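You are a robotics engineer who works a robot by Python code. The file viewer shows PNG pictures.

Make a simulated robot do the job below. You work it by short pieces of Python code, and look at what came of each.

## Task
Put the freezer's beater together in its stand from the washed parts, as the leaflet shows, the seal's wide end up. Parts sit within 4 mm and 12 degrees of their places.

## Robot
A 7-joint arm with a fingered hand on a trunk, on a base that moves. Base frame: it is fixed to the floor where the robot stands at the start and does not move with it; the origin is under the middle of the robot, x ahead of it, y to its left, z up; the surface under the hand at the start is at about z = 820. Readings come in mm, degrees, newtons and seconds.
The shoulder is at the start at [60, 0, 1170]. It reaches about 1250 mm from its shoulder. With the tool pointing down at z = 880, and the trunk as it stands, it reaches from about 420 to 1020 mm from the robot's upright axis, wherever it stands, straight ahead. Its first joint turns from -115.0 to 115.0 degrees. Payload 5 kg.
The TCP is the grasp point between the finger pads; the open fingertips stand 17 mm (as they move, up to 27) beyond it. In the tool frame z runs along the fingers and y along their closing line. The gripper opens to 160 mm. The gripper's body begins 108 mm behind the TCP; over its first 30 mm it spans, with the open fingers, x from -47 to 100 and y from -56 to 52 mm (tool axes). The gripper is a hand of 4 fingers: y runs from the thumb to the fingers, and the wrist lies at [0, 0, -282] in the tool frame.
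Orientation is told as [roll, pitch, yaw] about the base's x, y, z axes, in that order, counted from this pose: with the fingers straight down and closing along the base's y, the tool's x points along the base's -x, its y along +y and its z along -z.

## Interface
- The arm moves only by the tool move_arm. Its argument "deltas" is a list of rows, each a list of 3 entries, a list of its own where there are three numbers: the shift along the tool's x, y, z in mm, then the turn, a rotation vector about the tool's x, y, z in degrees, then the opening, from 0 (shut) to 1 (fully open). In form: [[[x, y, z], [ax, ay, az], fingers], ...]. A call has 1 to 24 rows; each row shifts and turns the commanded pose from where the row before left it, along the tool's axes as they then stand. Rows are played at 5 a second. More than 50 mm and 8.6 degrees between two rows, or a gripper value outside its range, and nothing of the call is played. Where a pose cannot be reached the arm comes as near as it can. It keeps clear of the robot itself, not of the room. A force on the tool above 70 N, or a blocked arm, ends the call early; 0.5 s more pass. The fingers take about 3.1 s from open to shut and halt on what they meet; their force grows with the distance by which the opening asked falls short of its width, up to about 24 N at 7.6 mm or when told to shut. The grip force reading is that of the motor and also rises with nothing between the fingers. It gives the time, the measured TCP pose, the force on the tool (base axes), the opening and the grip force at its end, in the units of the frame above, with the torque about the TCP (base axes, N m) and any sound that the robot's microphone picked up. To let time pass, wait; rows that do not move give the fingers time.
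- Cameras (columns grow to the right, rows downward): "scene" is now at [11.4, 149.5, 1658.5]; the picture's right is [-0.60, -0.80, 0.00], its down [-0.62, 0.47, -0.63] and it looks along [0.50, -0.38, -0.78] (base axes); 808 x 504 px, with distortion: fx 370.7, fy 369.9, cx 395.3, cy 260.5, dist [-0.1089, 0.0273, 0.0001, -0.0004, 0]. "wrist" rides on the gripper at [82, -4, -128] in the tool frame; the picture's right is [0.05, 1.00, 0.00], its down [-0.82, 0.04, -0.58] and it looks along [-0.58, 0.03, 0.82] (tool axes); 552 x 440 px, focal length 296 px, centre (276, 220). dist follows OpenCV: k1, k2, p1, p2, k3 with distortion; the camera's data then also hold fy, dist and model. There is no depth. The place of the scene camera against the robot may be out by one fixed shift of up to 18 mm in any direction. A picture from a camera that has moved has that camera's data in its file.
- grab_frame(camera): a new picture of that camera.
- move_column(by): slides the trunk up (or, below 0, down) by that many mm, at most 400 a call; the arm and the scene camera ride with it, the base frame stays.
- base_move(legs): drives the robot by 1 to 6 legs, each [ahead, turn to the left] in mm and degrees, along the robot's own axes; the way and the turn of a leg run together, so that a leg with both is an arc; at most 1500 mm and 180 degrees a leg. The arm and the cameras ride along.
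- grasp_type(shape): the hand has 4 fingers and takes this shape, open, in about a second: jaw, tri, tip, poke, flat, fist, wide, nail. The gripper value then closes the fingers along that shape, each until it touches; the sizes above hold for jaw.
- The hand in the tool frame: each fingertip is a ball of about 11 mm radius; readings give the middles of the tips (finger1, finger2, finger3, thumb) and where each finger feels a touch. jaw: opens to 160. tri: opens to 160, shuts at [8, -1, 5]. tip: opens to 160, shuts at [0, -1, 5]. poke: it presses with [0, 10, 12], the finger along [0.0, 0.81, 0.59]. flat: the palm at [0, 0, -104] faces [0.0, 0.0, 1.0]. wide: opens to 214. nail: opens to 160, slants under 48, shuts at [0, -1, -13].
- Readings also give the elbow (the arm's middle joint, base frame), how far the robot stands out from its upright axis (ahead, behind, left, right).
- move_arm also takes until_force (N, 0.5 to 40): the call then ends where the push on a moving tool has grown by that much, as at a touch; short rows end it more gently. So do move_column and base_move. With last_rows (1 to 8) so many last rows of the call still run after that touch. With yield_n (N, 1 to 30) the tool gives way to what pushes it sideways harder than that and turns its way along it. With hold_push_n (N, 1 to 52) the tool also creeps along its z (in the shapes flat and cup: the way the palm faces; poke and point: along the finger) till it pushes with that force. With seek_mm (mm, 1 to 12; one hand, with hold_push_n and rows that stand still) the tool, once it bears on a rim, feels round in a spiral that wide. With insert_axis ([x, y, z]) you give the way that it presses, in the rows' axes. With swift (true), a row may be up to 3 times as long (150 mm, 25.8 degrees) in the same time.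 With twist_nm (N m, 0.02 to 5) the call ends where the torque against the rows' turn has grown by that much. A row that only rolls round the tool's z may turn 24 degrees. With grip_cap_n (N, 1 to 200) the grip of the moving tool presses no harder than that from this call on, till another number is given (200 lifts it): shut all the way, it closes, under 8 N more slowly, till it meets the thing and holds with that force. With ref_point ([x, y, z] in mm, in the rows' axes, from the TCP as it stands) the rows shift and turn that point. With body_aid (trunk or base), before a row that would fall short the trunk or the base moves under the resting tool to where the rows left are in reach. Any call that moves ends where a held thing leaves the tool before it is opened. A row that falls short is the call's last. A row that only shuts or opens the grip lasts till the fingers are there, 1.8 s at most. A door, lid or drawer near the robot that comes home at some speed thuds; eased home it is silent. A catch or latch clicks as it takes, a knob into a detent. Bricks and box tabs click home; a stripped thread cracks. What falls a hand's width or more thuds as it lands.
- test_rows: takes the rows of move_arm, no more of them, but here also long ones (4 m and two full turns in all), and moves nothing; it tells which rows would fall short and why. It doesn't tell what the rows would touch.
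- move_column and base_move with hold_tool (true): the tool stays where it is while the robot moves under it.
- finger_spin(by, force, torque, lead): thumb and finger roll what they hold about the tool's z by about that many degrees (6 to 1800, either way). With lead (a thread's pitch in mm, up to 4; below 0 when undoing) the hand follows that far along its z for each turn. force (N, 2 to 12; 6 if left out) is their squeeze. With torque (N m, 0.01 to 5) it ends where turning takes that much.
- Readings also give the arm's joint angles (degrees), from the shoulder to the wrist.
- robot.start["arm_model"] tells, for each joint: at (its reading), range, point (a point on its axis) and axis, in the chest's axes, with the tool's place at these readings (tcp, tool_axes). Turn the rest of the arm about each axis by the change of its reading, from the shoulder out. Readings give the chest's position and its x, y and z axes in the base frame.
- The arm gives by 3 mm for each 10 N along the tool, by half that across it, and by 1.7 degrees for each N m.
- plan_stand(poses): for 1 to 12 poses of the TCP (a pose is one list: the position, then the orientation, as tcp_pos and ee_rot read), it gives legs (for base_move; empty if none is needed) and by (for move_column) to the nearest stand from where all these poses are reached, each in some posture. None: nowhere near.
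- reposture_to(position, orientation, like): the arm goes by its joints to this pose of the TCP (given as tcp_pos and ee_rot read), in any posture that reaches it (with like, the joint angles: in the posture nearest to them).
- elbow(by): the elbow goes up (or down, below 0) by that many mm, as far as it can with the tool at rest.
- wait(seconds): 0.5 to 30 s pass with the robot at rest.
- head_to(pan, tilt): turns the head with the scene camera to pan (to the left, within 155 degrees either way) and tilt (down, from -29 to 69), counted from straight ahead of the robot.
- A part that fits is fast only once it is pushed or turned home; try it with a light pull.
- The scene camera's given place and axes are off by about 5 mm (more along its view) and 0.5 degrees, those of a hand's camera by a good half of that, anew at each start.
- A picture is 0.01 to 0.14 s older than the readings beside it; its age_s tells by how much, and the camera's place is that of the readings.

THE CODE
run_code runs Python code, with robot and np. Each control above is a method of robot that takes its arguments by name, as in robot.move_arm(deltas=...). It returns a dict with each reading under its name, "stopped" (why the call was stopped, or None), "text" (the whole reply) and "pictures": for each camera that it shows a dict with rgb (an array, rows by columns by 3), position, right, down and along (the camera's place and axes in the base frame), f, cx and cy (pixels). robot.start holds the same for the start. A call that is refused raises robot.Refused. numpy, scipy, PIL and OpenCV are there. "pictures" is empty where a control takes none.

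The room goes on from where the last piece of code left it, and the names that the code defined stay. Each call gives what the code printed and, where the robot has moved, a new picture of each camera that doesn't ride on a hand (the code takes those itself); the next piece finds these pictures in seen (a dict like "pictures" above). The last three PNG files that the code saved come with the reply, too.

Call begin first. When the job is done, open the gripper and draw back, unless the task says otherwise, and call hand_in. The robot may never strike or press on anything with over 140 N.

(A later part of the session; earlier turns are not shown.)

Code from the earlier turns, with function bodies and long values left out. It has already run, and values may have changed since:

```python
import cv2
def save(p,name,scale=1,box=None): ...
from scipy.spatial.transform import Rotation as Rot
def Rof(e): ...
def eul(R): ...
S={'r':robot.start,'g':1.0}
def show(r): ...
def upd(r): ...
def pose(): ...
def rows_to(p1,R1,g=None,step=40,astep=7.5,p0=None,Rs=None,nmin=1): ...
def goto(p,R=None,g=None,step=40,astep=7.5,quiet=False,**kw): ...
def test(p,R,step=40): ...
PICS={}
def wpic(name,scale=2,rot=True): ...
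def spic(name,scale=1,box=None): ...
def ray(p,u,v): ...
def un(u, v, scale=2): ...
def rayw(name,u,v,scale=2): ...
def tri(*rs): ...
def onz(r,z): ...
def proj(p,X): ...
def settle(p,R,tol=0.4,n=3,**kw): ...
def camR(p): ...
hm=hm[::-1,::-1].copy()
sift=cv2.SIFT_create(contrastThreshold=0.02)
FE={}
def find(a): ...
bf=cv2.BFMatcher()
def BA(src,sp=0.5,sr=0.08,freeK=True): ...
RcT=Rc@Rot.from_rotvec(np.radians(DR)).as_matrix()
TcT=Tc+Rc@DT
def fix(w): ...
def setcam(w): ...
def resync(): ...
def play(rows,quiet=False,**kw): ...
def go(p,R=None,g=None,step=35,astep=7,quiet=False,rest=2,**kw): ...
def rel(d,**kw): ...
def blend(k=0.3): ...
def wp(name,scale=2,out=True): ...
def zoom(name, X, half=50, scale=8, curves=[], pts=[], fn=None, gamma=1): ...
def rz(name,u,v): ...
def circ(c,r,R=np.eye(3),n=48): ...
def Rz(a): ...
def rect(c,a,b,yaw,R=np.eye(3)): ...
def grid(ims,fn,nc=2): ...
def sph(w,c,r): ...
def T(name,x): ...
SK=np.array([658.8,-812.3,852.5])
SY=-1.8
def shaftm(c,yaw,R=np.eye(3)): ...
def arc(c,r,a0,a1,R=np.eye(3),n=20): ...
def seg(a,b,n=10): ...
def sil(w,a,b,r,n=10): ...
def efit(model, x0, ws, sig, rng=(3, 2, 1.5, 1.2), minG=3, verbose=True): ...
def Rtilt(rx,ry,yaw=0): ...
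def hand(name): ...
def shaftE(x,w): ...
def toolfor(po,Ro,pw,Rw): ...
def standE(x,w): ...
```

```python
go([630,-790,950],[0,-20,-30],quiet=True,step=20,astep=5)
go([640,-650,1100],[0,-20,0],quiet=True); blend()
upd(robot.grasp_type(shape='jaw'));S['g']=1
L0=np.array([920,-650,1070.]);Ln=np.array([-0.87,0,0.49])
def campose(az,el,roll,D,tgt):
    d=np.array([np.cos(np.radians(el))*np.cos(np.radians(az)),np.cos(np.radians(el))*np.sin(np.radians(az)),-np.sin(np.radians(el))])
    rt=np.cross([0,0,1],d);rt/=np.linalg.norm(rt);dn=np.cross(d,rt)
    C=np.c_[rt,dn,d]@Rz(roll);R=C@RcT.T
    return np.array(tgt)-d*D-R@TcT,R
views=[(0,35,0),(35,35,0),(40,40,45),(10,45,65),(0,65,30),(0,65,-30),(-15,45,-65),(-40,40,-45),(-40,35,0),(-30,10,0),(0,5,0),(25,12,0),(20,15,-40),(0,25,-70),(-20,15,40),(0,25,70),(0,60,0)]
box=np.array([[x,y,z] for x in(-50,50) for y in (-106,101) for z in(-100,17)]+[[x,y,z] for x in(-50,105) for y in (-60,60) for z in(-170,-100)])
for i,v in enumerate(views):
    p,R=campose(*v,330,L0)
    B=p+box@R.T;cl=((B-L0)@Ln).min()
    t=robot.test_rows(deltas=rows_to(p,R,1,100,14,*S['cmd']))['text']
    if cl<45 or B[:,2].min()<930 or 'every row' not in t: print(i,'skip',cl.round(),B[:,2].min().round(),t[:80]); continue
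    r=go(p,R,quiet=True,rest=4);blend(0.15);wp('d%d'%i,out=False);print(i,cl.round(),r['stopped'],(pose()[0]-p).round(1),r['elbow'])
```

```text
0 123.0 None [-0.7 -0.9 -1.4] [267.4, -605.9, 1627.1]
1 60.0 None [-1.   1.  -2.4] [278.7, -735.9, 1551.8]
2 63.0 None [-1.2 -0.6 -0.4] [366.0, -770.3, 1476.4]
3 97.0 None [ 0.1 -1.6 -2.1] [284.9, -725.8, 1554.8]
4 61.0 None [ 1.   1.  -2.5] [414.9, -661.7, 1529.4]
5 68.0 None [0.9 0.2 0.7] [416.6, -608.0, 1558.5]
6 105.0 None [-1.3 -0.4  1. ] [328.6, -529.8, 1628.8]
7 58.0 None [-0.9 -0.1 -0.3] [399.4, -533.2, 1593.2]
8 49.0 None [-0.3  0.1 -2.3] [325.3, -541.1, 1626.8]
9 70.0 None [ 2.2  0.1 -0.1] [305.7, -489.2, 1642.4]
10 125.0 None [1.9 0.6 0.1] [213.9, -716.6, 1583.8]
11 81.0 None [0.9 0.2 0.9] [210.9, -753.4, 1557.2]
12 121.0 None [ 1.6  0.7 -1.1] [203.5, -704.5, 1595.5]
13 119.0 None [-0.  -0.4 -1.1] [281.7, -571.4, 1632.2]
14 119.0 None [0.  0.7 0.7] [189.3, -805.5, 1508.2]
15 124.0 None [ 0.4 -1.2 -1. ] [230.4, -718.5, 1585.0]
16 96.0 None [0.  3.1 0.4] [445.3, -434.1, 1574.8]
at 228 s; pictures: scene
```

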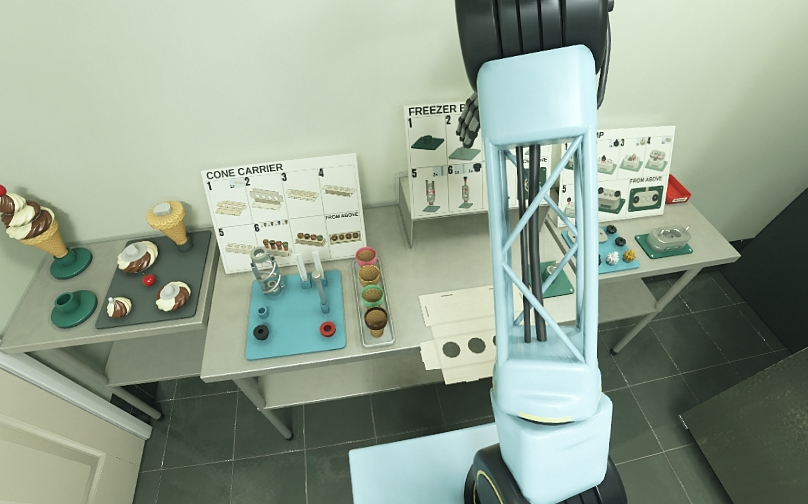

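```python
names=['c%d'%i for i in range(10)]+['m1','m2','m3','b1','b2']+['d%d'%i for i in range(17)]
for n in names:
    if n in FE: continue
    g=cv2.resize(cv2.cvtColor(PICS[n]['rgb'],cv2.COLOR_RGB2GRAY),None,fx=2,fy=2,interpolation=cv2.INTER_CUBIC)
    k,d=sift.detectAndCompute(g,cv2.resize(1-hm,None,fx=2,fy=2,interpolation=cv2.INTER_NEAREST))
    FE[n]=((np.array([q.pt for q in k])-0.25+0.5)/2-0.5,d)
par={}
for i,a in enumerate(names):
    for b in names[i+1:]:
        if (a[0]=='d')!=(b[0]=='d'): continue
        for m,m2 in bf.knnMatch(FE[a][1],FE[b][1],k=2):
            if m.distance<0.65*m2.distance:
                X,e=tri(ray(PICS[a],*FE[a][0][m.queryIdx]),ray(PICS[b],*FE[b][0][m.trainIdx]))
                if max(e)<1.8 and 500<X[0]<1100 and 780<X[2]<1250:
                    par[find((a,m.queryIdx))]=find((b,m.trainIdx))
tr={}
for k in list(par): tr.setdefault(find(k),[]).append(k)
tracks=[]
for t in tr.values():
    if len(t)>=5 and len(set(a for a,_ in t))==len(t):
        X,e=tri(*[ray(PICS[a],*FE[a][0][j]) for a,j in t])
        if max(e)<3: tracks.append((X,[(names.index(a),FE[a][0][j]) for a,j in t]))
print(len(tracks),np.bincount([i for _,t in tracks for i,_ in t]))
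oi=np.array([i for _,t in tracks for i,_ in t]);oj=np.array([j for j,(_,t) in enumerate(tracks) for _ in t]);ouv=np.array([u for _,t in tracks for _,u in t]);NV=len(names)
xa=BA('cam',0.4,0.07,True);xb=BA('cam',0.4,0.07,False)
print('new TcT',TcT+RcT@xb[:3],TcT+RcT@xa[:3])
```

```text
924 [109 123 110 133  81 100  93  87 101  84  98  68  46 101  82 425 360 303
 409 329 328 420 303 297 260 334 312 385 453 399 430 298]
cam cost 5263.0 n 15124 off [-0.031 -0.43   1.001 -0.019 -0.023 -0.121 -0.212 -0.272 -0.528 -0.002] sd [0.19  0.198 0.738 0.03  0.031 0.035 0.229 0.16  0.168 0.001] view rms [0.337 0.234 0.434 0.044 0.049 0.041]
cam cost 5278.0 n 15124 off [ 0.149 -0.094  0.807 -0.068  0.004 -0.12   0.    -0.    -0.    -0.   ] sd [0.165 0.166 0.71  0.025 0.025 0.035 0.    0.    0.    0.   ] view rms [0.338 0.233 0.448 0.044 0.052 0.042]
new TcT [  82.74403987   -4.95823793 -134.54690391] [  82.89677644   -5.14601843 -134.19358852]
at 228 s; pictures: none, as the robot has not moved
```

```python
TcT=TcT+RcT@xa[:3]; RcT=RcT@Rot.from_rotvec(np.radians(xa[3:6])).as_matrix()
_setcam=setcam
def setcam(w):
    _setcam(w); w['f'],w['cx'],w['cy']=295.45,275.73,219.47
for n,w in PICS.items():
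    if w.get('fixed'): setcam(w)
go([640,-560,1150],[0,0,0],quiet=True);blend()
upd(robot.grasp_type(shape='tip'));S['g']=1
go([590,-178,1080],[0,0,0],g=0.42,quiet=True);blend()
wp('r0')
print(tri(rayw('m1',731,696),rayw('m2',593,616)))
```

```text
(array([ 608.6, -178. ,  847.6]), [0.2, 0.2])
at 234 s; pictures: scene, r0.png
```

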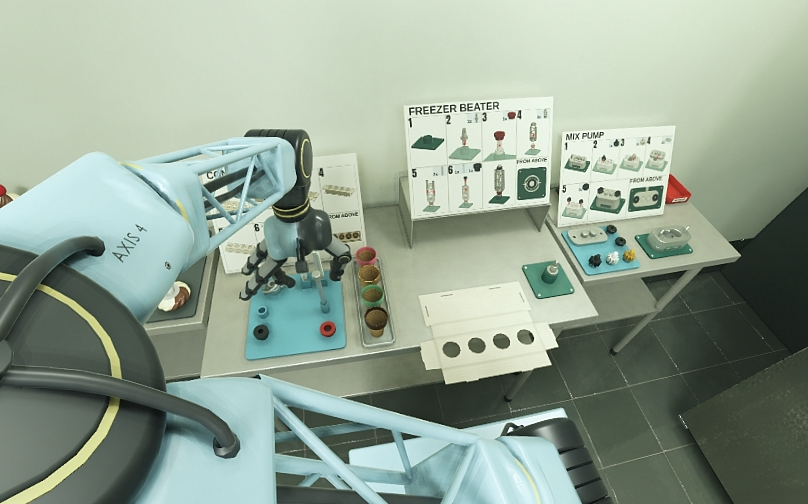

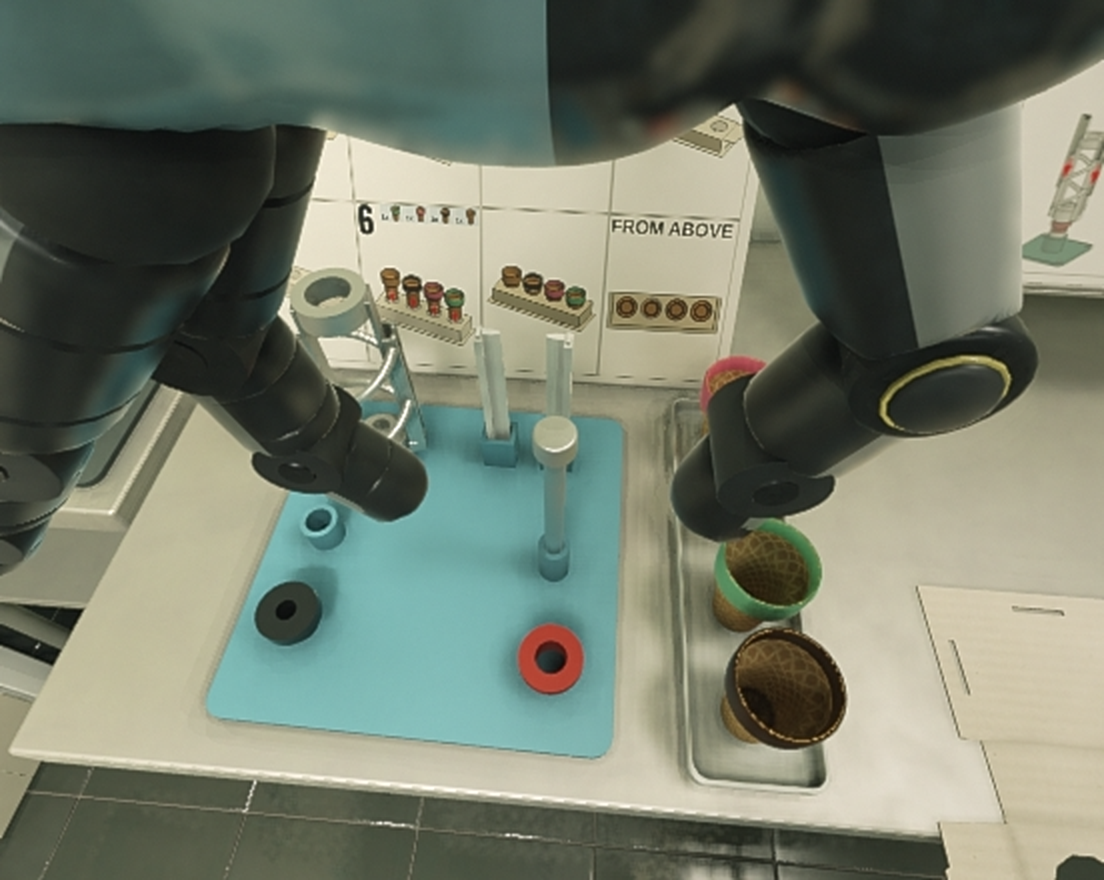

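```python
show(S['r']);print(S['r']['elbow'],S['r']['fingertips'])
w=hand('r0')
def onx(r,x):
    o,d=r; return (o+d*(x-o[0])/d[0]).round(1)
for nm,uv,xx in [('thumb knuckle',(945,395),-16),('knuckle edge',(1038,360),-14),('knuckle low',(940,436),-16),('thumb j2',(775,490),-13),('j2 low',(833,490),-13),('tip',(705,495),0),('thumb up',(1020,110),-14),('f j',(295,470),-11),('f tip',(392,483),0),('f j1',(200,350),-11)]:
    print(nm,onx(rayw('r0H',*uv),xx))
print('cones',tri(rayw('m1',940,612),rayw('m2',832,602),rayw('r0',768,568)),tri(rayw('m1',978,730),rayw('m2',814,718),rayw('r0',786,688)))
print(onz(rayw('r0',726,688),891),onz(rayw('r0',846,690),891))
def sealE(x,w): return [circ(x[:3],x[3],n=40),circ(x[:3],x[4],n=30)]
xr=efit(sealE,[608.5,-178,847.5,20,10],[PICS[n] for n in('m1','m2','c0','c4','c6','c7','c8','c9','r0')],[2,2,2,2,2])
grid([zoom(n,xr[:3],30,8,sealE(xr,0)) for n in('c9','r0','c4')],'z.png',3)
```

```text
{'t': 234.1, 'tcp_pos': [591.0, -177.2, 1081.3], 'ee_rot': [0.1, -0.1, 0.2], 'contact_force': [-0.8, 0.0, 0.9], 'ft_torque': [-0.01, 0.02, -0.02], 'finger_gap': 66.9, 'grip_force': 0.1, 'joint angles': [-94.1, 41.2, -83.3, 120.5, -132.9, -63.3, 76.0]} STOP: None
[173.7, -109.3, 1544.6] [[29.9, 124.7, -15.3], [0.2, 43.9, 5.9], [-30.1, 124.9, -14.9], [0.3, -45.7, 4.2]]
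thumb knuckle [-16.  -68.1  57.6]
knuckle edge [-14.  -79.5  64.6]
knuckle low [-16.  -73.3  46.1]
thumb j2 [-13.  -51.9  19.7]
j2 low [-13.  -64.3  20.8]
tip [  0.  -43.   -5.9]
thumb up [-14.  -52.6 102.6]
f j [-11.   59.2  15.8]
f tip [ 0.  43.3 -7. ]
f j1 [-11.   62.3  56.1]
cones (array([ 653.1, -301.3,  892.5]), [0.7, 0.9, 1.5]) (array([ 587. , -300.2,  893.1]), [0.1, 1.8, 1.7])
[ 584.7 -268.6  891. ] [ 587.  -330.2  891. ]
fit [ 608.66 -177.76  848.46   19.82    9.6 ] sd [0.03 0.03 0.1  0.03 0.03] rms px 0.44 used 595 / 648
at 234 s; pictures: z.png
```

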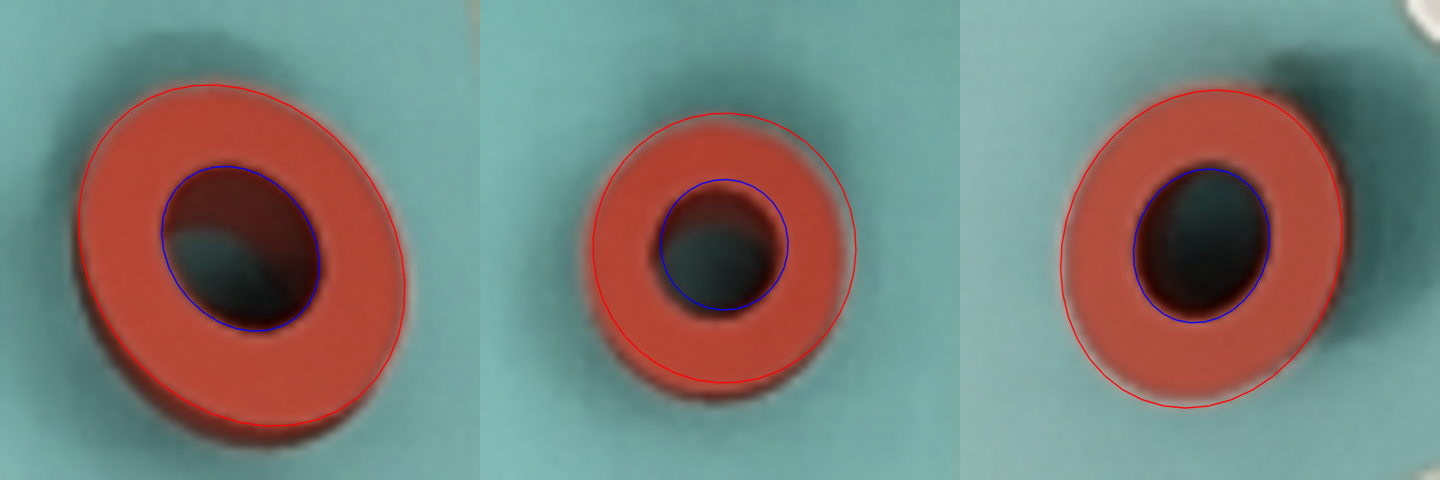

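```python
go([590,-250,1220],[0,0,0],quiet=True)
r=upd(robot.reposture_to(position=[600,-250,1220],orientation=[0,0,0],like=[0,15,30,105,-10,55,-60])); show(r); print(r['elbow'])
S['cmd']=(np.array([600,-250,1220.]),Rof([0,0,0]))
```

```text
Traceback (most recent call last):
  File "code35", line 3, in <module>
    r=upd(robot.reposture_to(position=[600,-250,1220],orientation=[0,0,0],like=[0,15,30,105,-10,55,-60])); show(r); print(r['elbow'])
          ~~~~~~~~~~~~~~~~~~^^^^^^^^^^^^^^^^^^^^^^^^^^^^^^^^^^^^^^^^^^^^^^^^^^^^^^^^^^^^^^^^^^^^^^^^^^^^
Refused: it found no way there; nothing moved
at 236 s; pictures: scene
```

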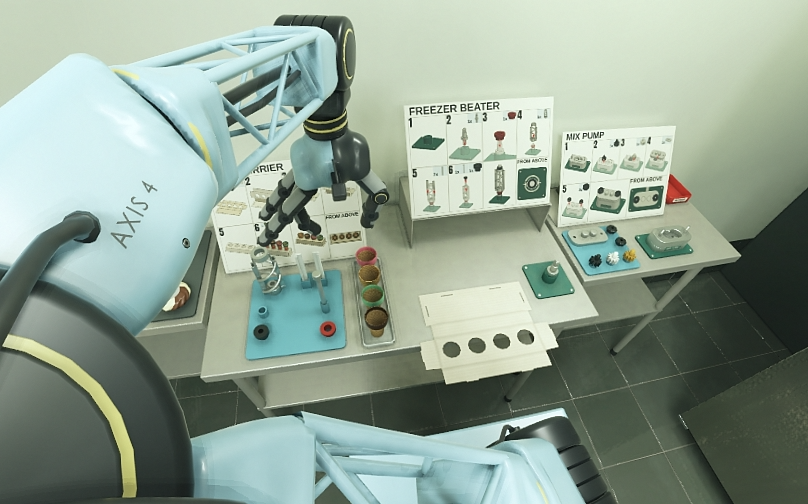

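```python
am=robot.start['arm_model']
def fk(q):
    R=np.eye(3);t=np.zeros(3);pts=[]
    for i in range(7):
        a=np.array(am['axis'][i]);P=np.array(am['point'][i]);pts.append(R@P+t)
        Ri=Rot.from_rotvec(a/np.linalg.norm(a)*np.radians(q[i]-am['at'][i])).as_matrix()
        t=R@(P-Ri@P)+t;R=R@Ri
    Cx=np.array(S['r']['chest axes']).T;c=np.array(S['r']['chest position'])
    return c+Cx@(R@np.array(am['tcp'])+t),Cx@R@np.array(am['tool_axes']).T,[c+Cx@p for p in pts]
q=S['r']['joint angles'];p,R,pts=fk(q);print(q,p.round(1),eul(R).round(1),S['r']['tcp_pos'],S['r']['elbow'])
r=upd(robot.elbow(by=150));show(r);print(r['elbow'],r['text'][:200])
```

```text
[-98.5, 39.7, -103.4, 115.7, -140.5, -78.4, 70.7] [ 588.1 -251.6 1219.7] [ 0.1 -0.1  0. ] [587.7, -251.5, 1218.9] [147.5, -126.2, 1563.0]
{'t': 236.2, 'tcp_pos': [588.3, -250.7, 1219.6], 'ee_rot': [0.1, -0.1, 0.2], 'contact_force': [0.3, 0.0, -0.3], 'ft_torque': [0.0, -0.03, -0.03], 'finger_gap': 67.3, 'grip_force': 0.0, 'joint angles': [-98.5, 39.7, -103.3, 115.7, -140.5, -78.4, 70.7]} STOP: None
[147.5, -126.2, 1563.0] t: 236.2
tcp_pos: [588.3, -250.7, 1219.6]
ee_rot: [0.1, -0.1, 0.2]
contact_force: [0.3, 0.0, -0.3]
ft_torque: [0.0, -0.03, -0.03]
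finger_gap: 67.3
grip_force: 0.0
shape: tip
fingertips: [[29.9, 124.7,
at 236 s; pictures: scene
```

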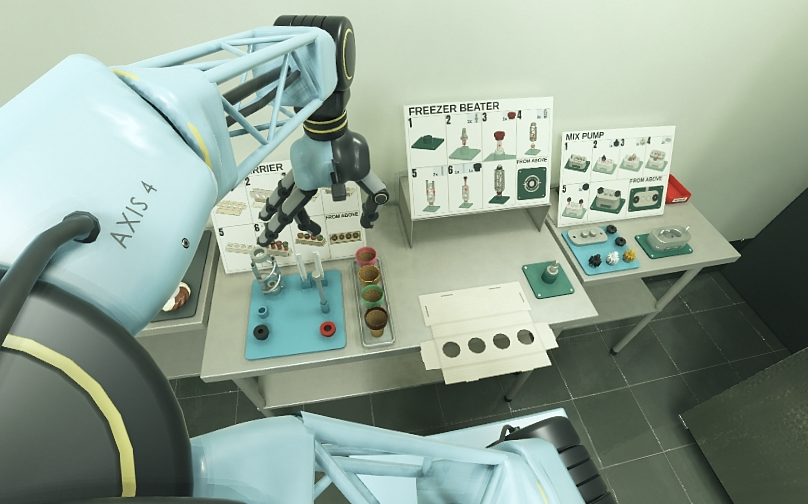

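```python
q0=np.array(S['r']['joint angles'])
way=[q0,np.array([-70,25,-70,120,-135,-40,60]),np.array([-40,5,-35,120,-120,-12,40]),np.array([-10,-5,0,120,-20,12,-60]),np.array([0,10,25,110,-10,55,-65])]
for a,b in zip(way[:-1],way[1:]):
    for t in (0.33,0.66,1):
        p,R,pts=fk(a+(b-a)*t);print(p.round(),R[:,2].round(2),'elbow',pts[3].round())
```

```text
[ 645. -277. 1169.] [ 0.08  0.03 -1.  ] elbow [ 198. -158. 1581.]
[ 693. -299. 1133.] [ 0.18  0.07 -0.98] elbow [ 237. -199. 1599.]
[ 736. -319. 1114.] [ 0.31  0.09 -0.95] elbow [ 263. -246. 1616.]
[ 776. -316. 1137.] [ 0.44  0.17 -0.88] elbow [ 268. -306. 1637.]
[ 811. -321. 1186.] [ 0.59  0.21 -0.78] elbow [ 254. -362. 1653.]
[ 835. -338. 1261.] [ 0.74  0.2  -0.64] elbow [ 221. -411. 1665.]
[ 851. -351. 1317.] [ 0.84  0.15 -0.52] elbow [ 200. -429. 1668.]
[ 838. -371. 1346.] [ 0.86  0.05 -0.51] elbow [ 174. -440. 1671.]
[ 801. -359. 1350.] [ 0.81  0.05 -0.59] elbow [ 144. -441. 1671.]
[ 781. -322. 1282.] [ 0.63  0.02 -0.78] elbow [ 186. -430. 1670.]
[ 742. -285. 1227.] [ 0.4  -0.   -0.92] elbow [ 227. -425. 1664.]
[ 689. -250. 1190.] [ 0.13 -0.02 -0.99] elbow [ 270. -425. 1655.]
at 236 s; pictures: none, as the robot has not moved
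```

```python
for q in way[1:]:
    p,R,_=fk(q)
    try:
        r=upd(robot.reposture_to(position=p.round(1).tolist(),orientation=eul(R).round(2).tolist(),like=[float(v) for v in q])); show(r)
        if r['stopped']: break
    except robot.Refused as e:
        print('refused',q,e);break
resync()
```

```text
{'t': 239.0, 'tcp_pos': [734.2, -318.7, 1114.6], 'ee_rot': [4.6, -18.0, 1.2], 'contact_force': [0.7, -0.2, -0.4], 'ft_torque': [0.0, 0.03, -0.01], 'finger_gap': 67.3, 'grip_force': 0.1, 'joint angles': [-71.2, 26.2, -71.8, 120.1, -133.4, -40.9, 58.6]} STOP: None
{'t': 242.0, 'tcp_pos': [835.0, -338.6, 1261.7], 'ee_rot': [16.1, -47.9, -6.7], 'contact_force': [0.0, 0.5, -0.5], 'ft_torque': [0.02, -0.02, 0.02], 'finger_gap': 67.3, 'grip_force': 0.1, 'joint angles': [-42.5, 5.1, -37.5, 120.0, -120.9, -11.9, 40.9]} STOP: None
{'t': 246.4, 'tcp_pos': [801.3, -358.8, 1349.5], 'ee_rot': [10.1, -53.5, -8.8], 'contact_force': [0.0, 0.1, -0.5], 'ft_torque': [0.01, -0.01, 0.0], 'finger_gap': 67.3, 'grip_force': 0.1, 'joint angles': [-13.7, -5.1, -3.4, 120.2, -23.0, 11.8, -57.1]} STOP: None
{'t': 248.6, 'tcp_pos': [688.9, -250.2, 1189.5], 'ee_rot': [-1.4, -7.6, 3.8], 'contact_force': [-1.0, 0.7, -0.1], 'ft_torque': [0.01, 0.03, 0.0], 'finger_gap': 67.3, 'grip_force': 0.0, 'joint angles': [-2.5, 9.5, 21.9, 110.5, -9.1, 54.3, -66.1]} STOP: None
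at 249 s; pictures: scene
```

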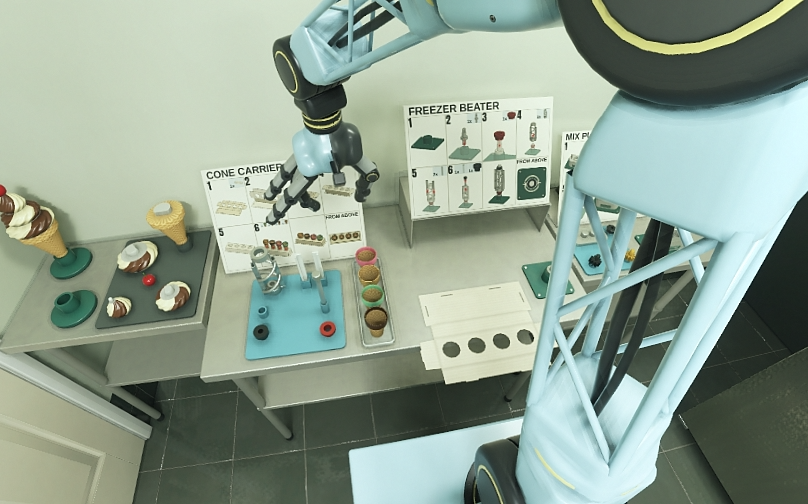

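```python
Rg=Rof([0,-8,0])
go([600,-178,1050],Rg,g=0.38,quiet=True);blend(0.5)
go([600,-178,960],Rg,quiet=True,step=20);blend(0.4)
go([606,-177.8,885],Rg,step=10,until_force=4);blend(0.4); wp('r1',out=False)
x=efit(sealE,xr,[PICS['r1']],[2,2,0.01,0.01,0.01]); print(PICS['r1']['T'][0],S['cmd'][0])
zoom('r1',xr[:3]+[0,0,20],(90,70),6,sealE(x,0),fn='z.png')
```

```text
{'t': 255.9, 'tcp_pos': [605.8, -177.3, 886.6], 'ee_rot': [0.0, -7.8, 0.1], 'contact_force': [-0.2, 0.1, -0.2], 'ft_torque': [0.01, 0.01, 0.01], 'finger_gap': 61.1, 'grip_force': 0.1, 'joint angles': [-23.4, 31.0, 11.3, 128.2, -34.7, 17.5, -25.8]} STOP: None
   cmd [ 606.  -177.8  885. ] [ 0. -8.  0.]
fit [ 610.27 -177.04  848.46   19.82    9.6 ] sd [0.13 0.11 0.01 0.01 0.01] rms px 0.2 used 17 / 72
[ 605.91097341 -177.76250056  886.16431808] [ 605.92 -177.6   885.64]
at 256 s; pictures: scene, z.png
```

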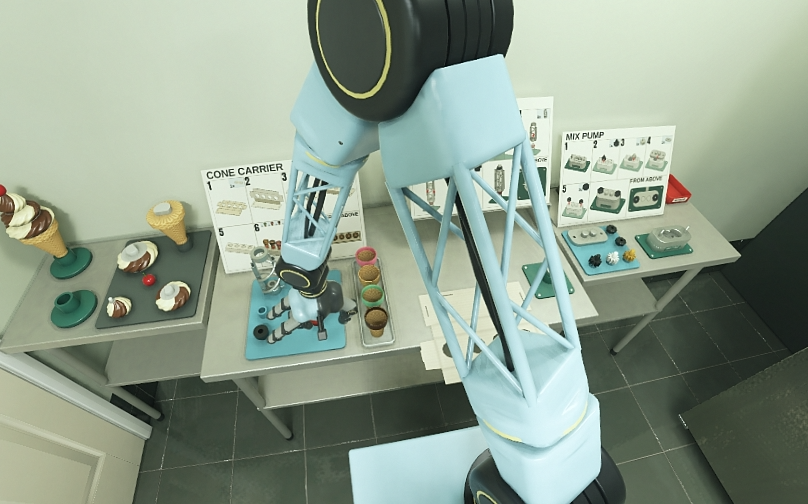

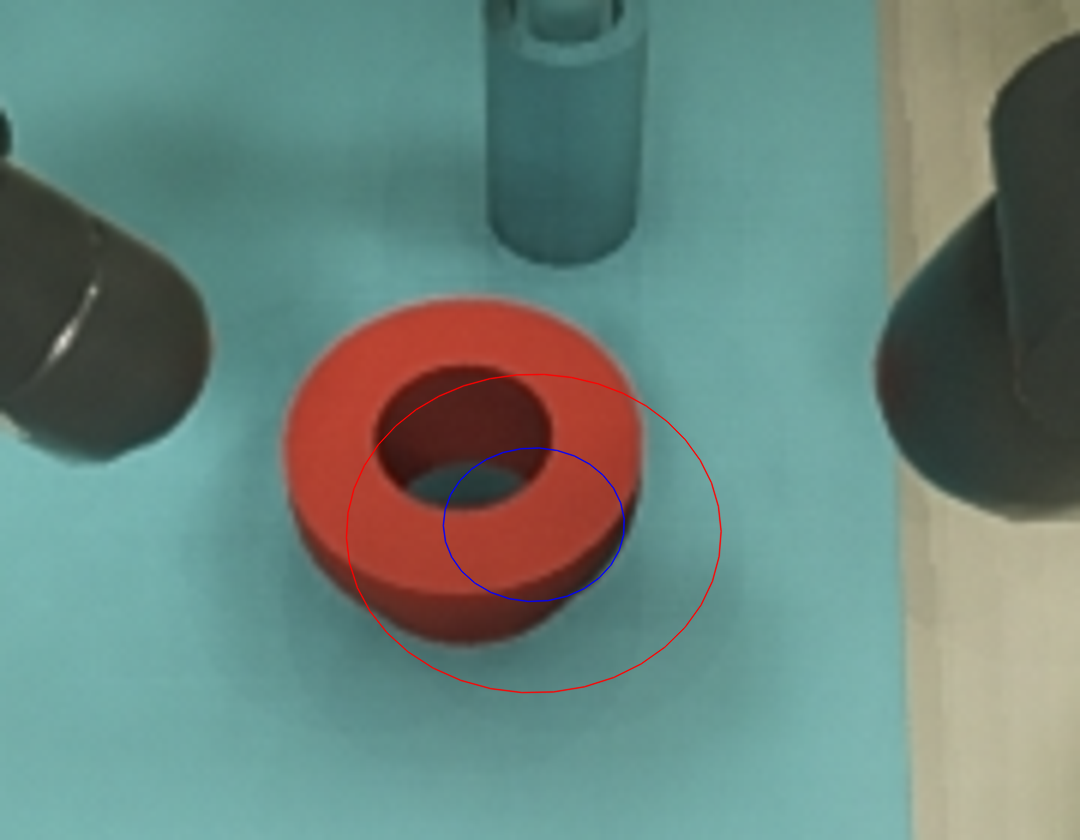

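```python
print(S['r']['text'])
print(onz(rz('r1',463,440),848.5),onz(rz('r1',562,205),825))
print('earlier holder',onz(rayw('r0',553,566),825),onz(rayw('m1',711,606),825),'seal r0',onz(rayw('r0',551,658),848.5))
upd(robot.wait(seconds=1));wp('r2')
zoom('r2',xr[:3]+[0,0,20],(90,70),6,sealE(xr,0),fn='z.png')
```

```text
t: 255.9
tcp_pos: [605.8, -177.3, 886.6]
ee_rot: [0.0, -7.8, 0.1]
contact_force: [-0.2, 0.1, -0.2]
mean force: [-0.08, 0.02, 0.23]
ft_torque: [0.01, 0.01, 0.01]
finger_gap: 61.1
grip_force: 0.1
shape: tip
fingertips: [[29.9, 124.7, -15.3], [-0.3, 41.1, 6.3], [-30.1, 124.9, -14.9], [-0.2, -43.1, 3.7]]
joint angles: [-23.4, 31.0, 11.3, 128.2, -34.7, 17.5, -25.8]
elbow: [412.7, -321.4, 1578.7]
joints allow a turn about the tool's z of: [290.0, -180.0]
trunk travel left (down, up): [-525.0, 465.0]
robot x, y, heading: [82.7, -443.0, -0.9]
stands out: [553.0, 310.0, 414.0, 350.0]
chest position: [84.6, -440.4, 1170.2]
chest axes: [[0.9998, -0.0213, -0.0001], [0.0213, 0.9998, -0.0001], [0.0001, 0.0001, 1.0]]
head pan, tilt: [-10.0, 50.1]
[ 620.4 -168.7  848.5] [ 678.9 -177.   825. ]
earlier holder [ 675.6 -174.6  825. ] [ 675.6 -177.6  825. ] seal r0 [ 606.5 -176.9  848.5]
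at 257 s; pictures: scene, r2.png, z.png
```

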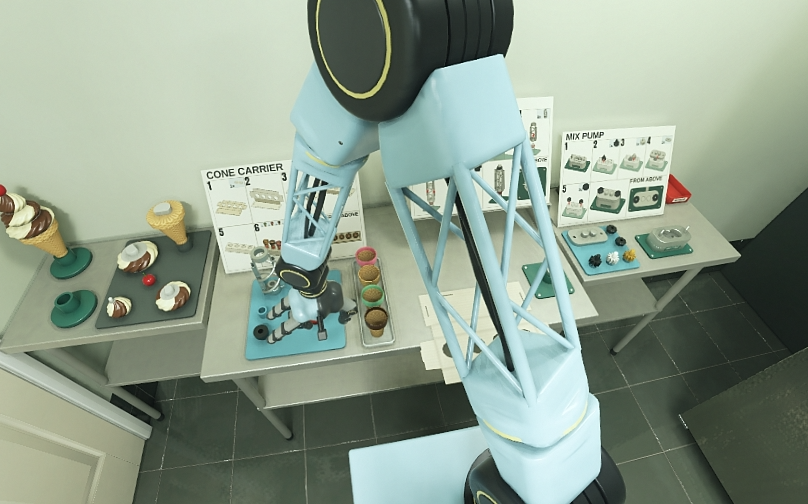

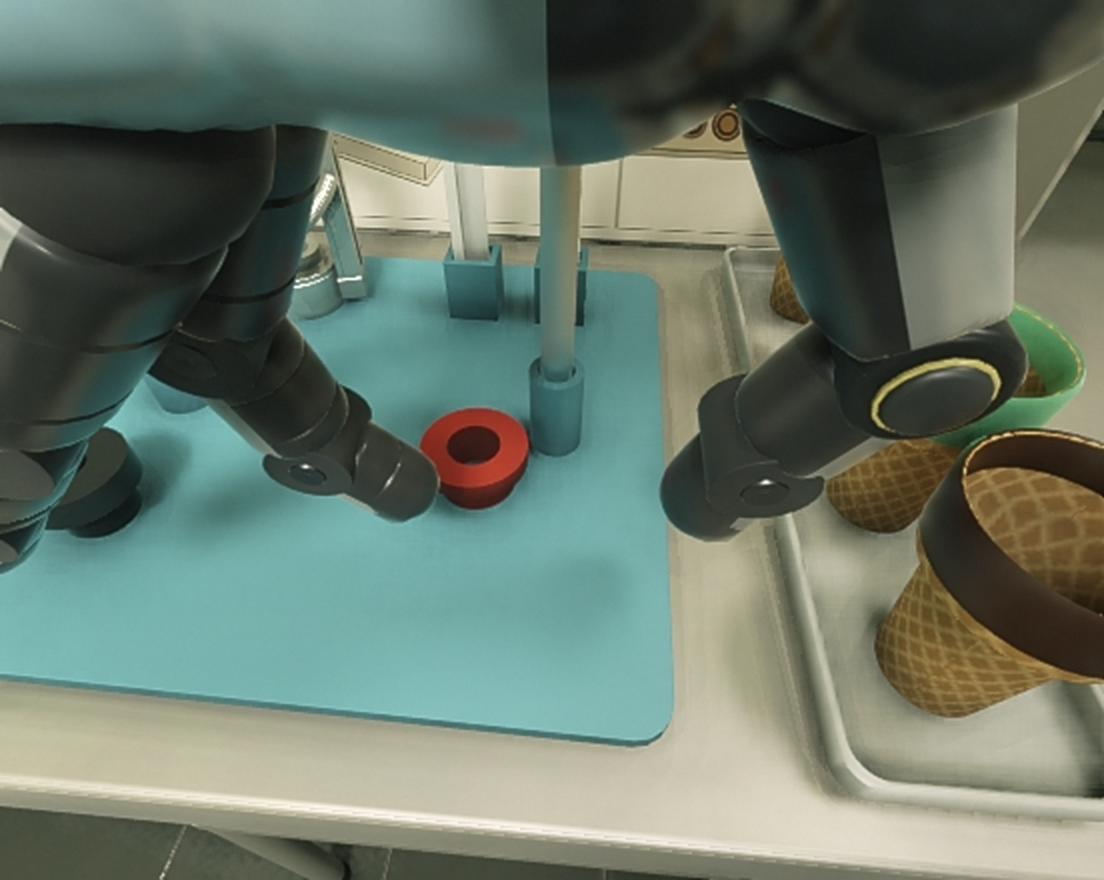

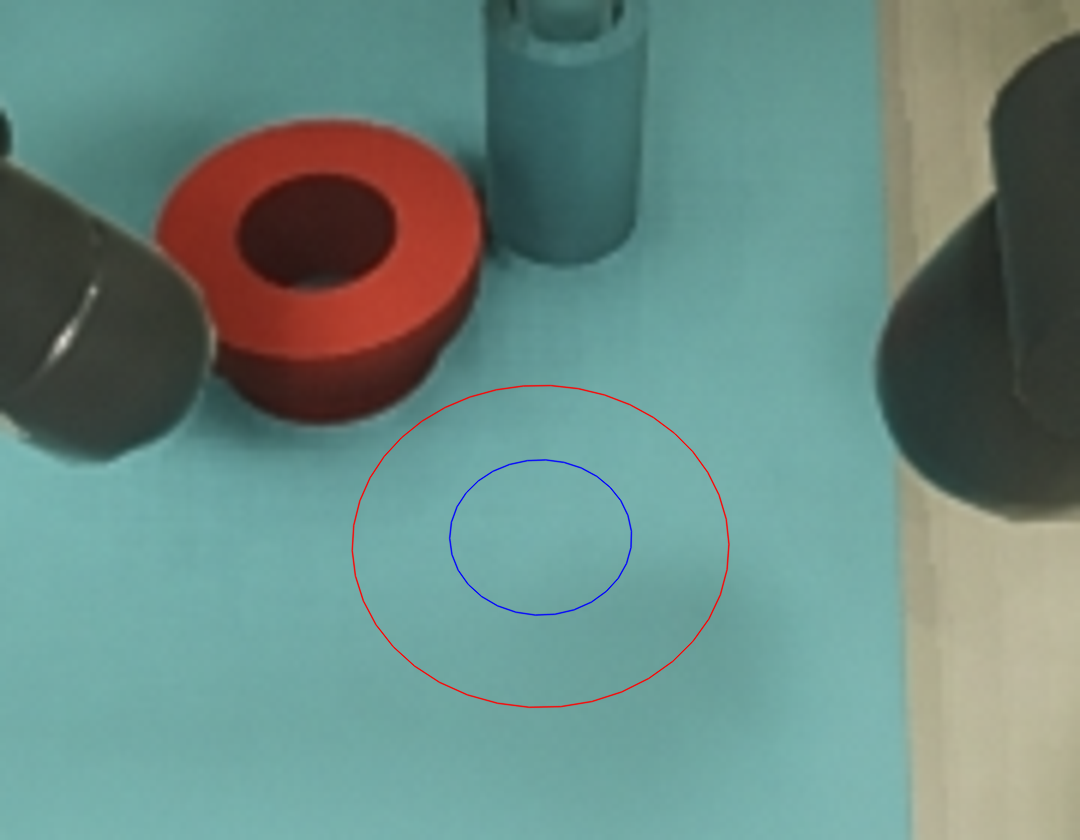

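```python
print(onz(rz('r2',319,236),848.5))
r=upd(robot.wait(seconds=2));print(r['text'][-300:]);wp('r3')
r=upd(robot.wait(seconds=2));wp('r4',out=False)
grid([zoom(n,xr[:3]+[0,0,20],(90,70),4) for n in('r3','r4')],'z.png')
```

```text
[ 649.5 -148.4  848.5]
.4, 1578.7]
trunk travel left (down, up): [-525.0, 465.0]
robot x, y, heading: [82.7, -443.0, -0.9]
stands out: [553.0, 310.0, 414.0, 350.0]
chest position: [84.6, -440.3, 1170.2]
chest axes: [[0.9998, -0.0213, -0.0001], [0.0213, 0.9998, -0.0002], [0.0001, 0.0002, 1.0]]
head pan, tilt: [-10.0, 50.1]
at 261 s; pictures: scene, r3.png, z.png
```

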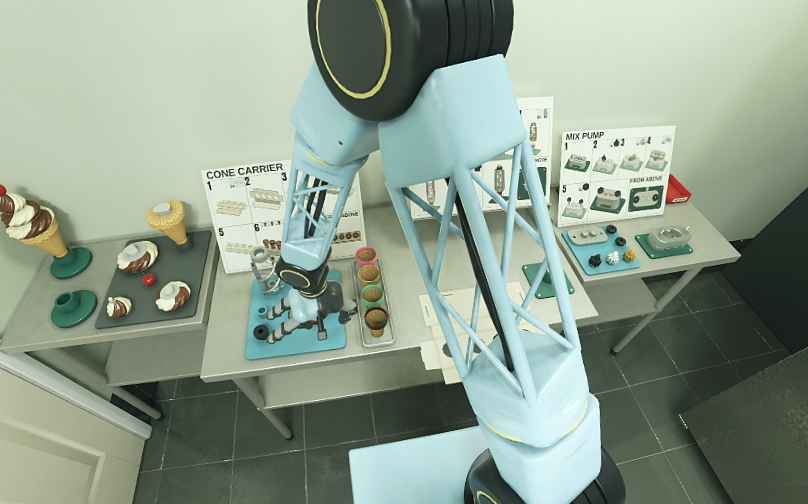

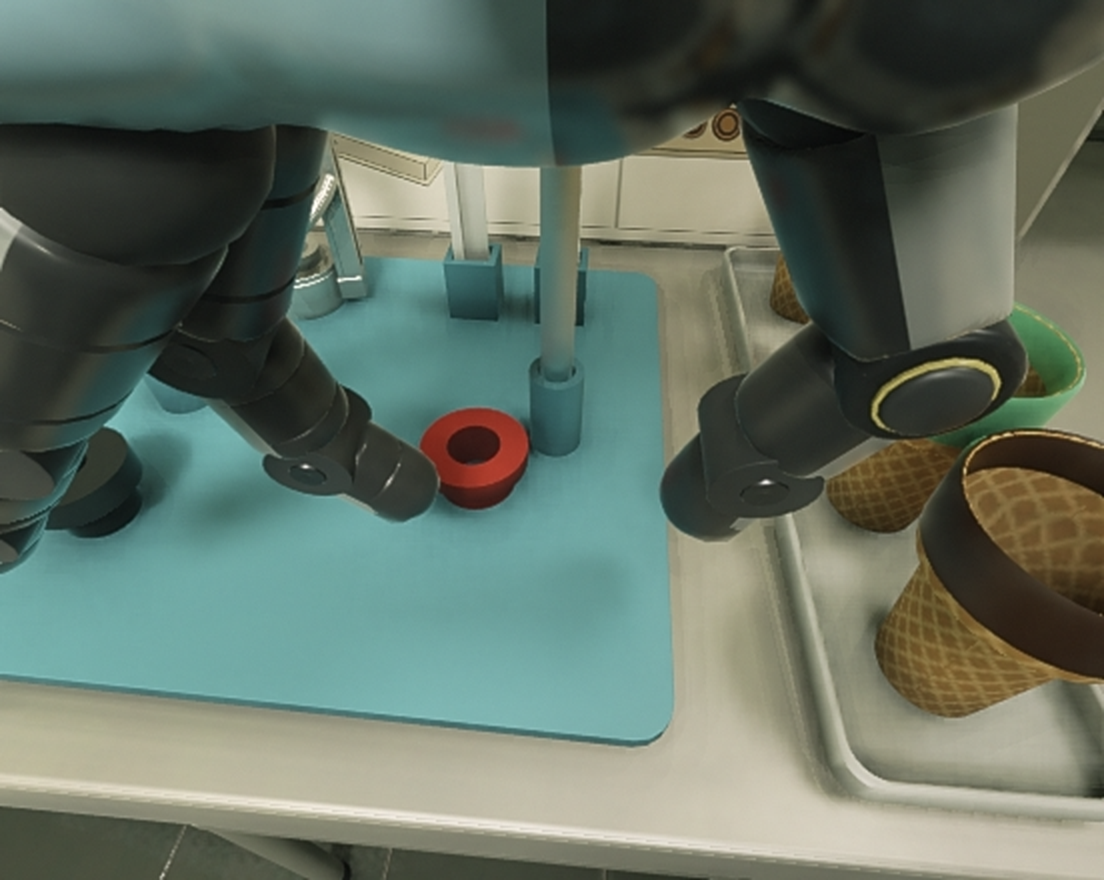

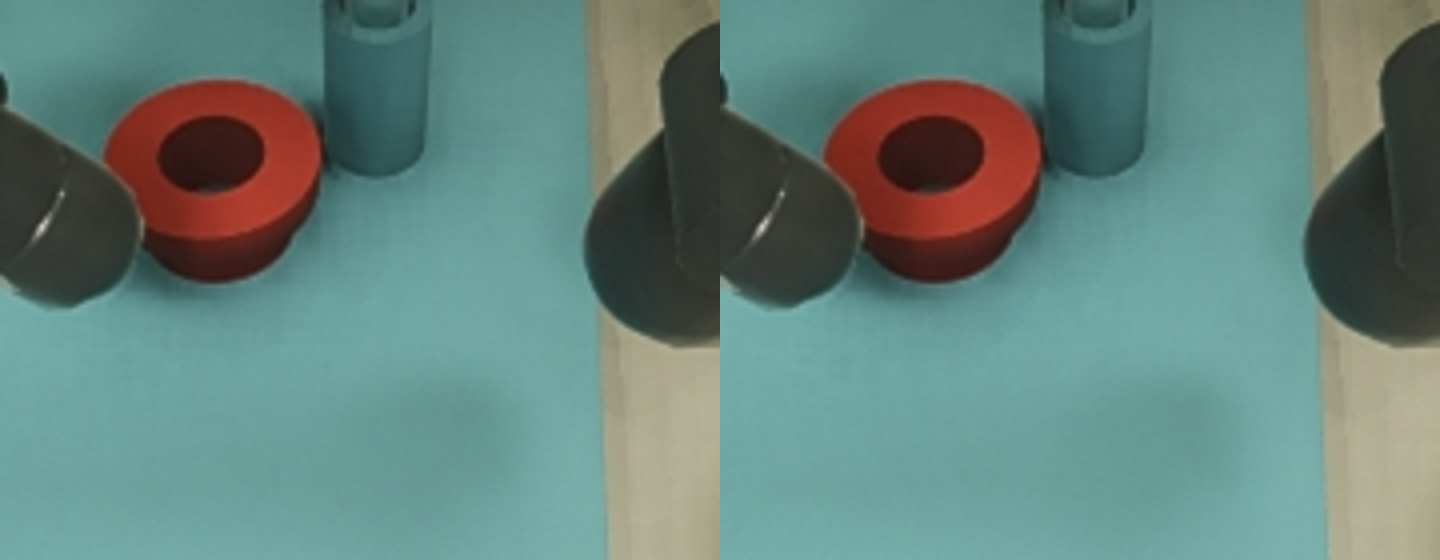

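```python
go([600,-178,1030],step=25,quiet=True)
upd(robot.grasp_type(shape='jaw'));S['g']=1
Rg=Rof([0,-14,-38]);fw=Rz(-38)@[1,0,0]
go([635,-137,1030],Rg,g=0.38,quiet=True,rest=6);blend(0.3)
go(np.array([649.5,-148.4,890])-fw*12,Rg,step=12,until_force=3);blend(0.3); wp('r5')
x=efit(sealE,[649.5,-148.4,848.5,19.82,9.6],[PICS['r5'],PICS['r4']],[2,2,1,0.01,0.01]);xr=x; print(PICS['r5']['T'][0],S['cmd'][0])
x=efit(sealE,xr,[PICS['r5']],[2,2,0.01,0.01,0.01])
zoom('r5',xr[:3]+[0,0,20],(90,70),6,sealE(x,0),fn='z.png')
```

```text
{'t': 273.3, 'tcp_pos': [638.5, -141.8, 889.8], 'ee_rot': [-0.2, -13.7, -38.0], 'contact_force': [0.5, -0.1, 0.2], 'ft_torque': [0.01, 0.03, -0.01], 'finger_gap': 60.1, 'grip_force': 0.1, 'joint angles': [-34.6, 34.3, 5.1, 119.7, -36.7, 27.7, 18.6]} STOP: None
   cmd [ 640. -141.  890.] [  0. -14. -38.]
fit [ 650.09 -147.11  847.18   19.82    9.6 ] sd [0.11 0.06 0.13 0.01 0.01] rms px 0.43 used 107 / 144
[ 638.21700372 -141.86017694  889.91801712] [ 639.58070967 -141.24844361  889.94      ]
fit [ 649.99 -147.08  847.18   19.82    9.61] sd [0.05 0.04 0.01 0.01 0.01] rms px 0.2 used 71 / 72
at 273 s; pictures: scene, r5.png, z.png
```

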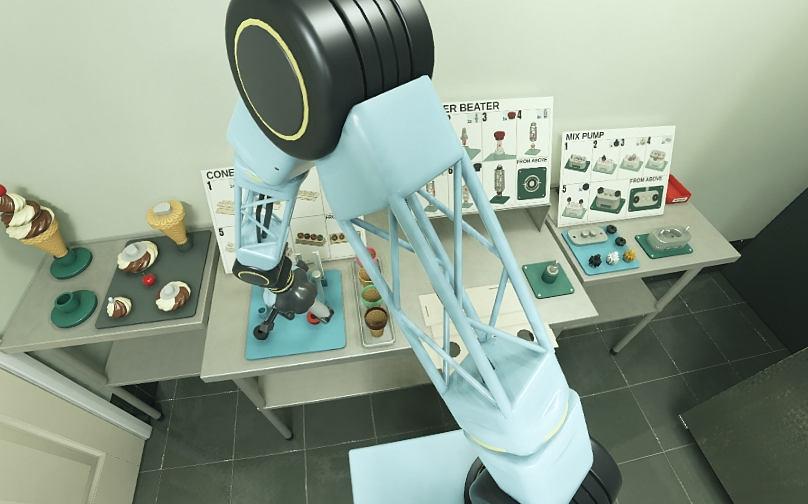

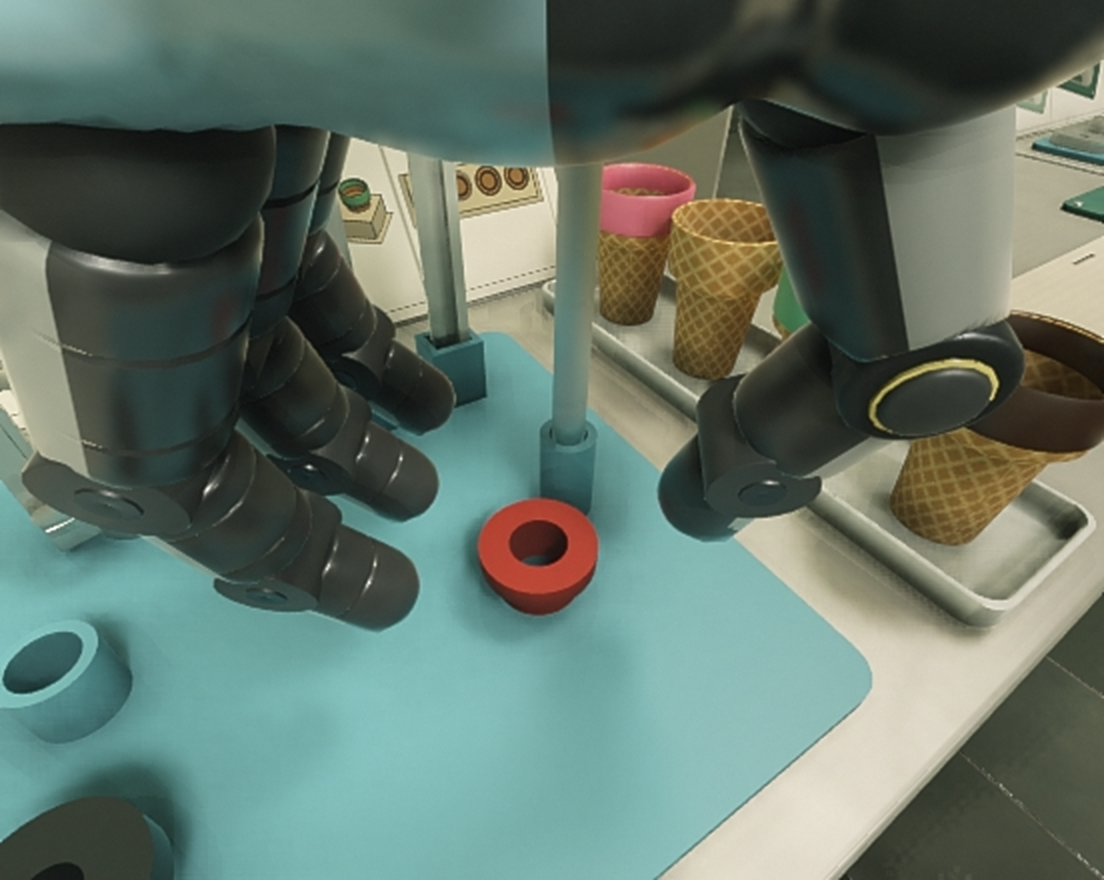

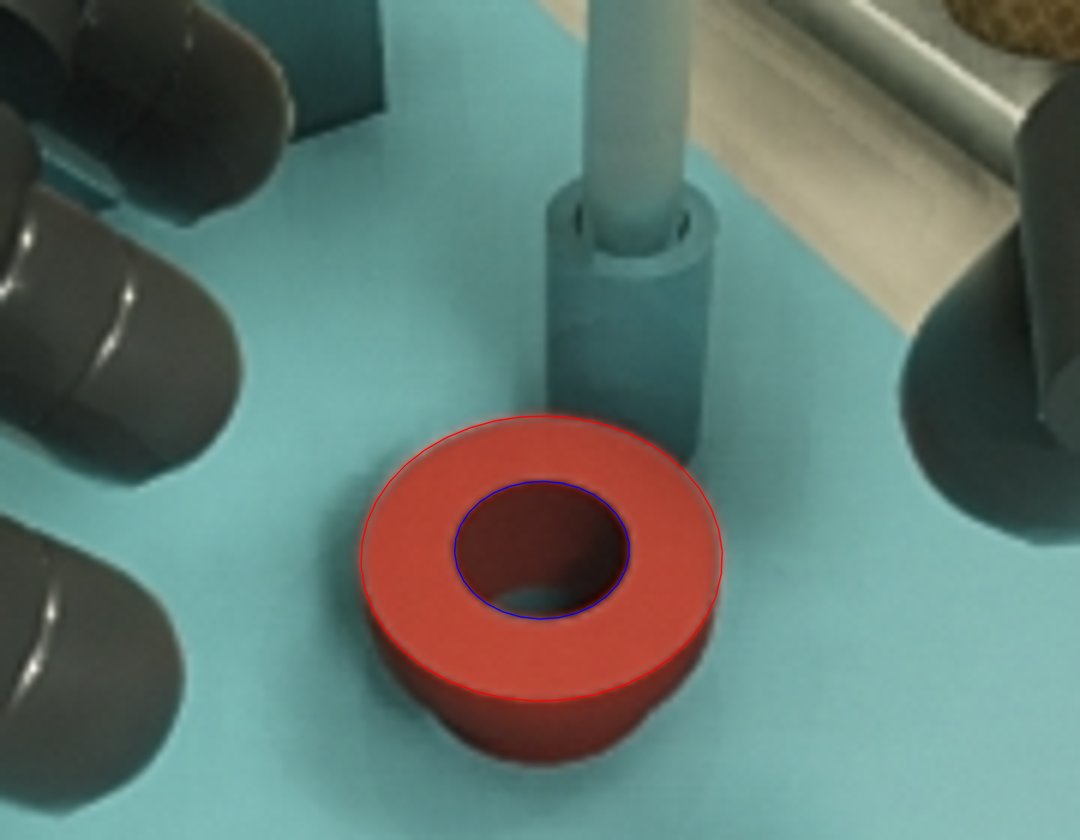

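```python
tgt=np.array([649.6,-147.0,844.5])-Rg@[0,0,5]+[1.0,0.5,0]
r=go(tgt,Rg,step=6,until_force=2.5,rest=1); wp('r6',out=False)
w=hand('r6')
x=efit(sealE,xr,[PICS['r6']],[2,2,1,0.01,0.01])
print('seal top rel', x[:3]-T('r6',[0,0,5]))
zoom('r6',xr[:3],(90,70),6,sealE(x,0),fn='z.png')
```

```text
{'t': 275.7, 'tcp_pos': [648.6, -145.3, 854.7], 'ee_rot': [-0.1, -13.6, -38.0], 'contact_force': [0.4, 0.6, 0.8], 'ft_torque': [0.06, -0.01, 0.0], 'finger_gap': 60.3, 'grip_force': 0.0, 'joint angles': [-35.7, 38.3, 2.7, 118.7, -38.6, 24.3, 20.3]} STOP: stopped in row 9: the force on the tool changed by as much as was asked; the commanded pose now lies on the row's line, as far along as the tool got
   cmd [ 648.6 -145.3  854.7] [ -0.1 -13.6 -38. ]
fit [ 650.55 -147.4   848.26   19.82    9.61] sd [0.17 0.12 0.22 0.01 0.01] rms px 0.22 used 72 / 72
seal top rel [ 1.5965906  -1.77559168 -1.58845274]
at 276 s; pictures: scene, z.png
```

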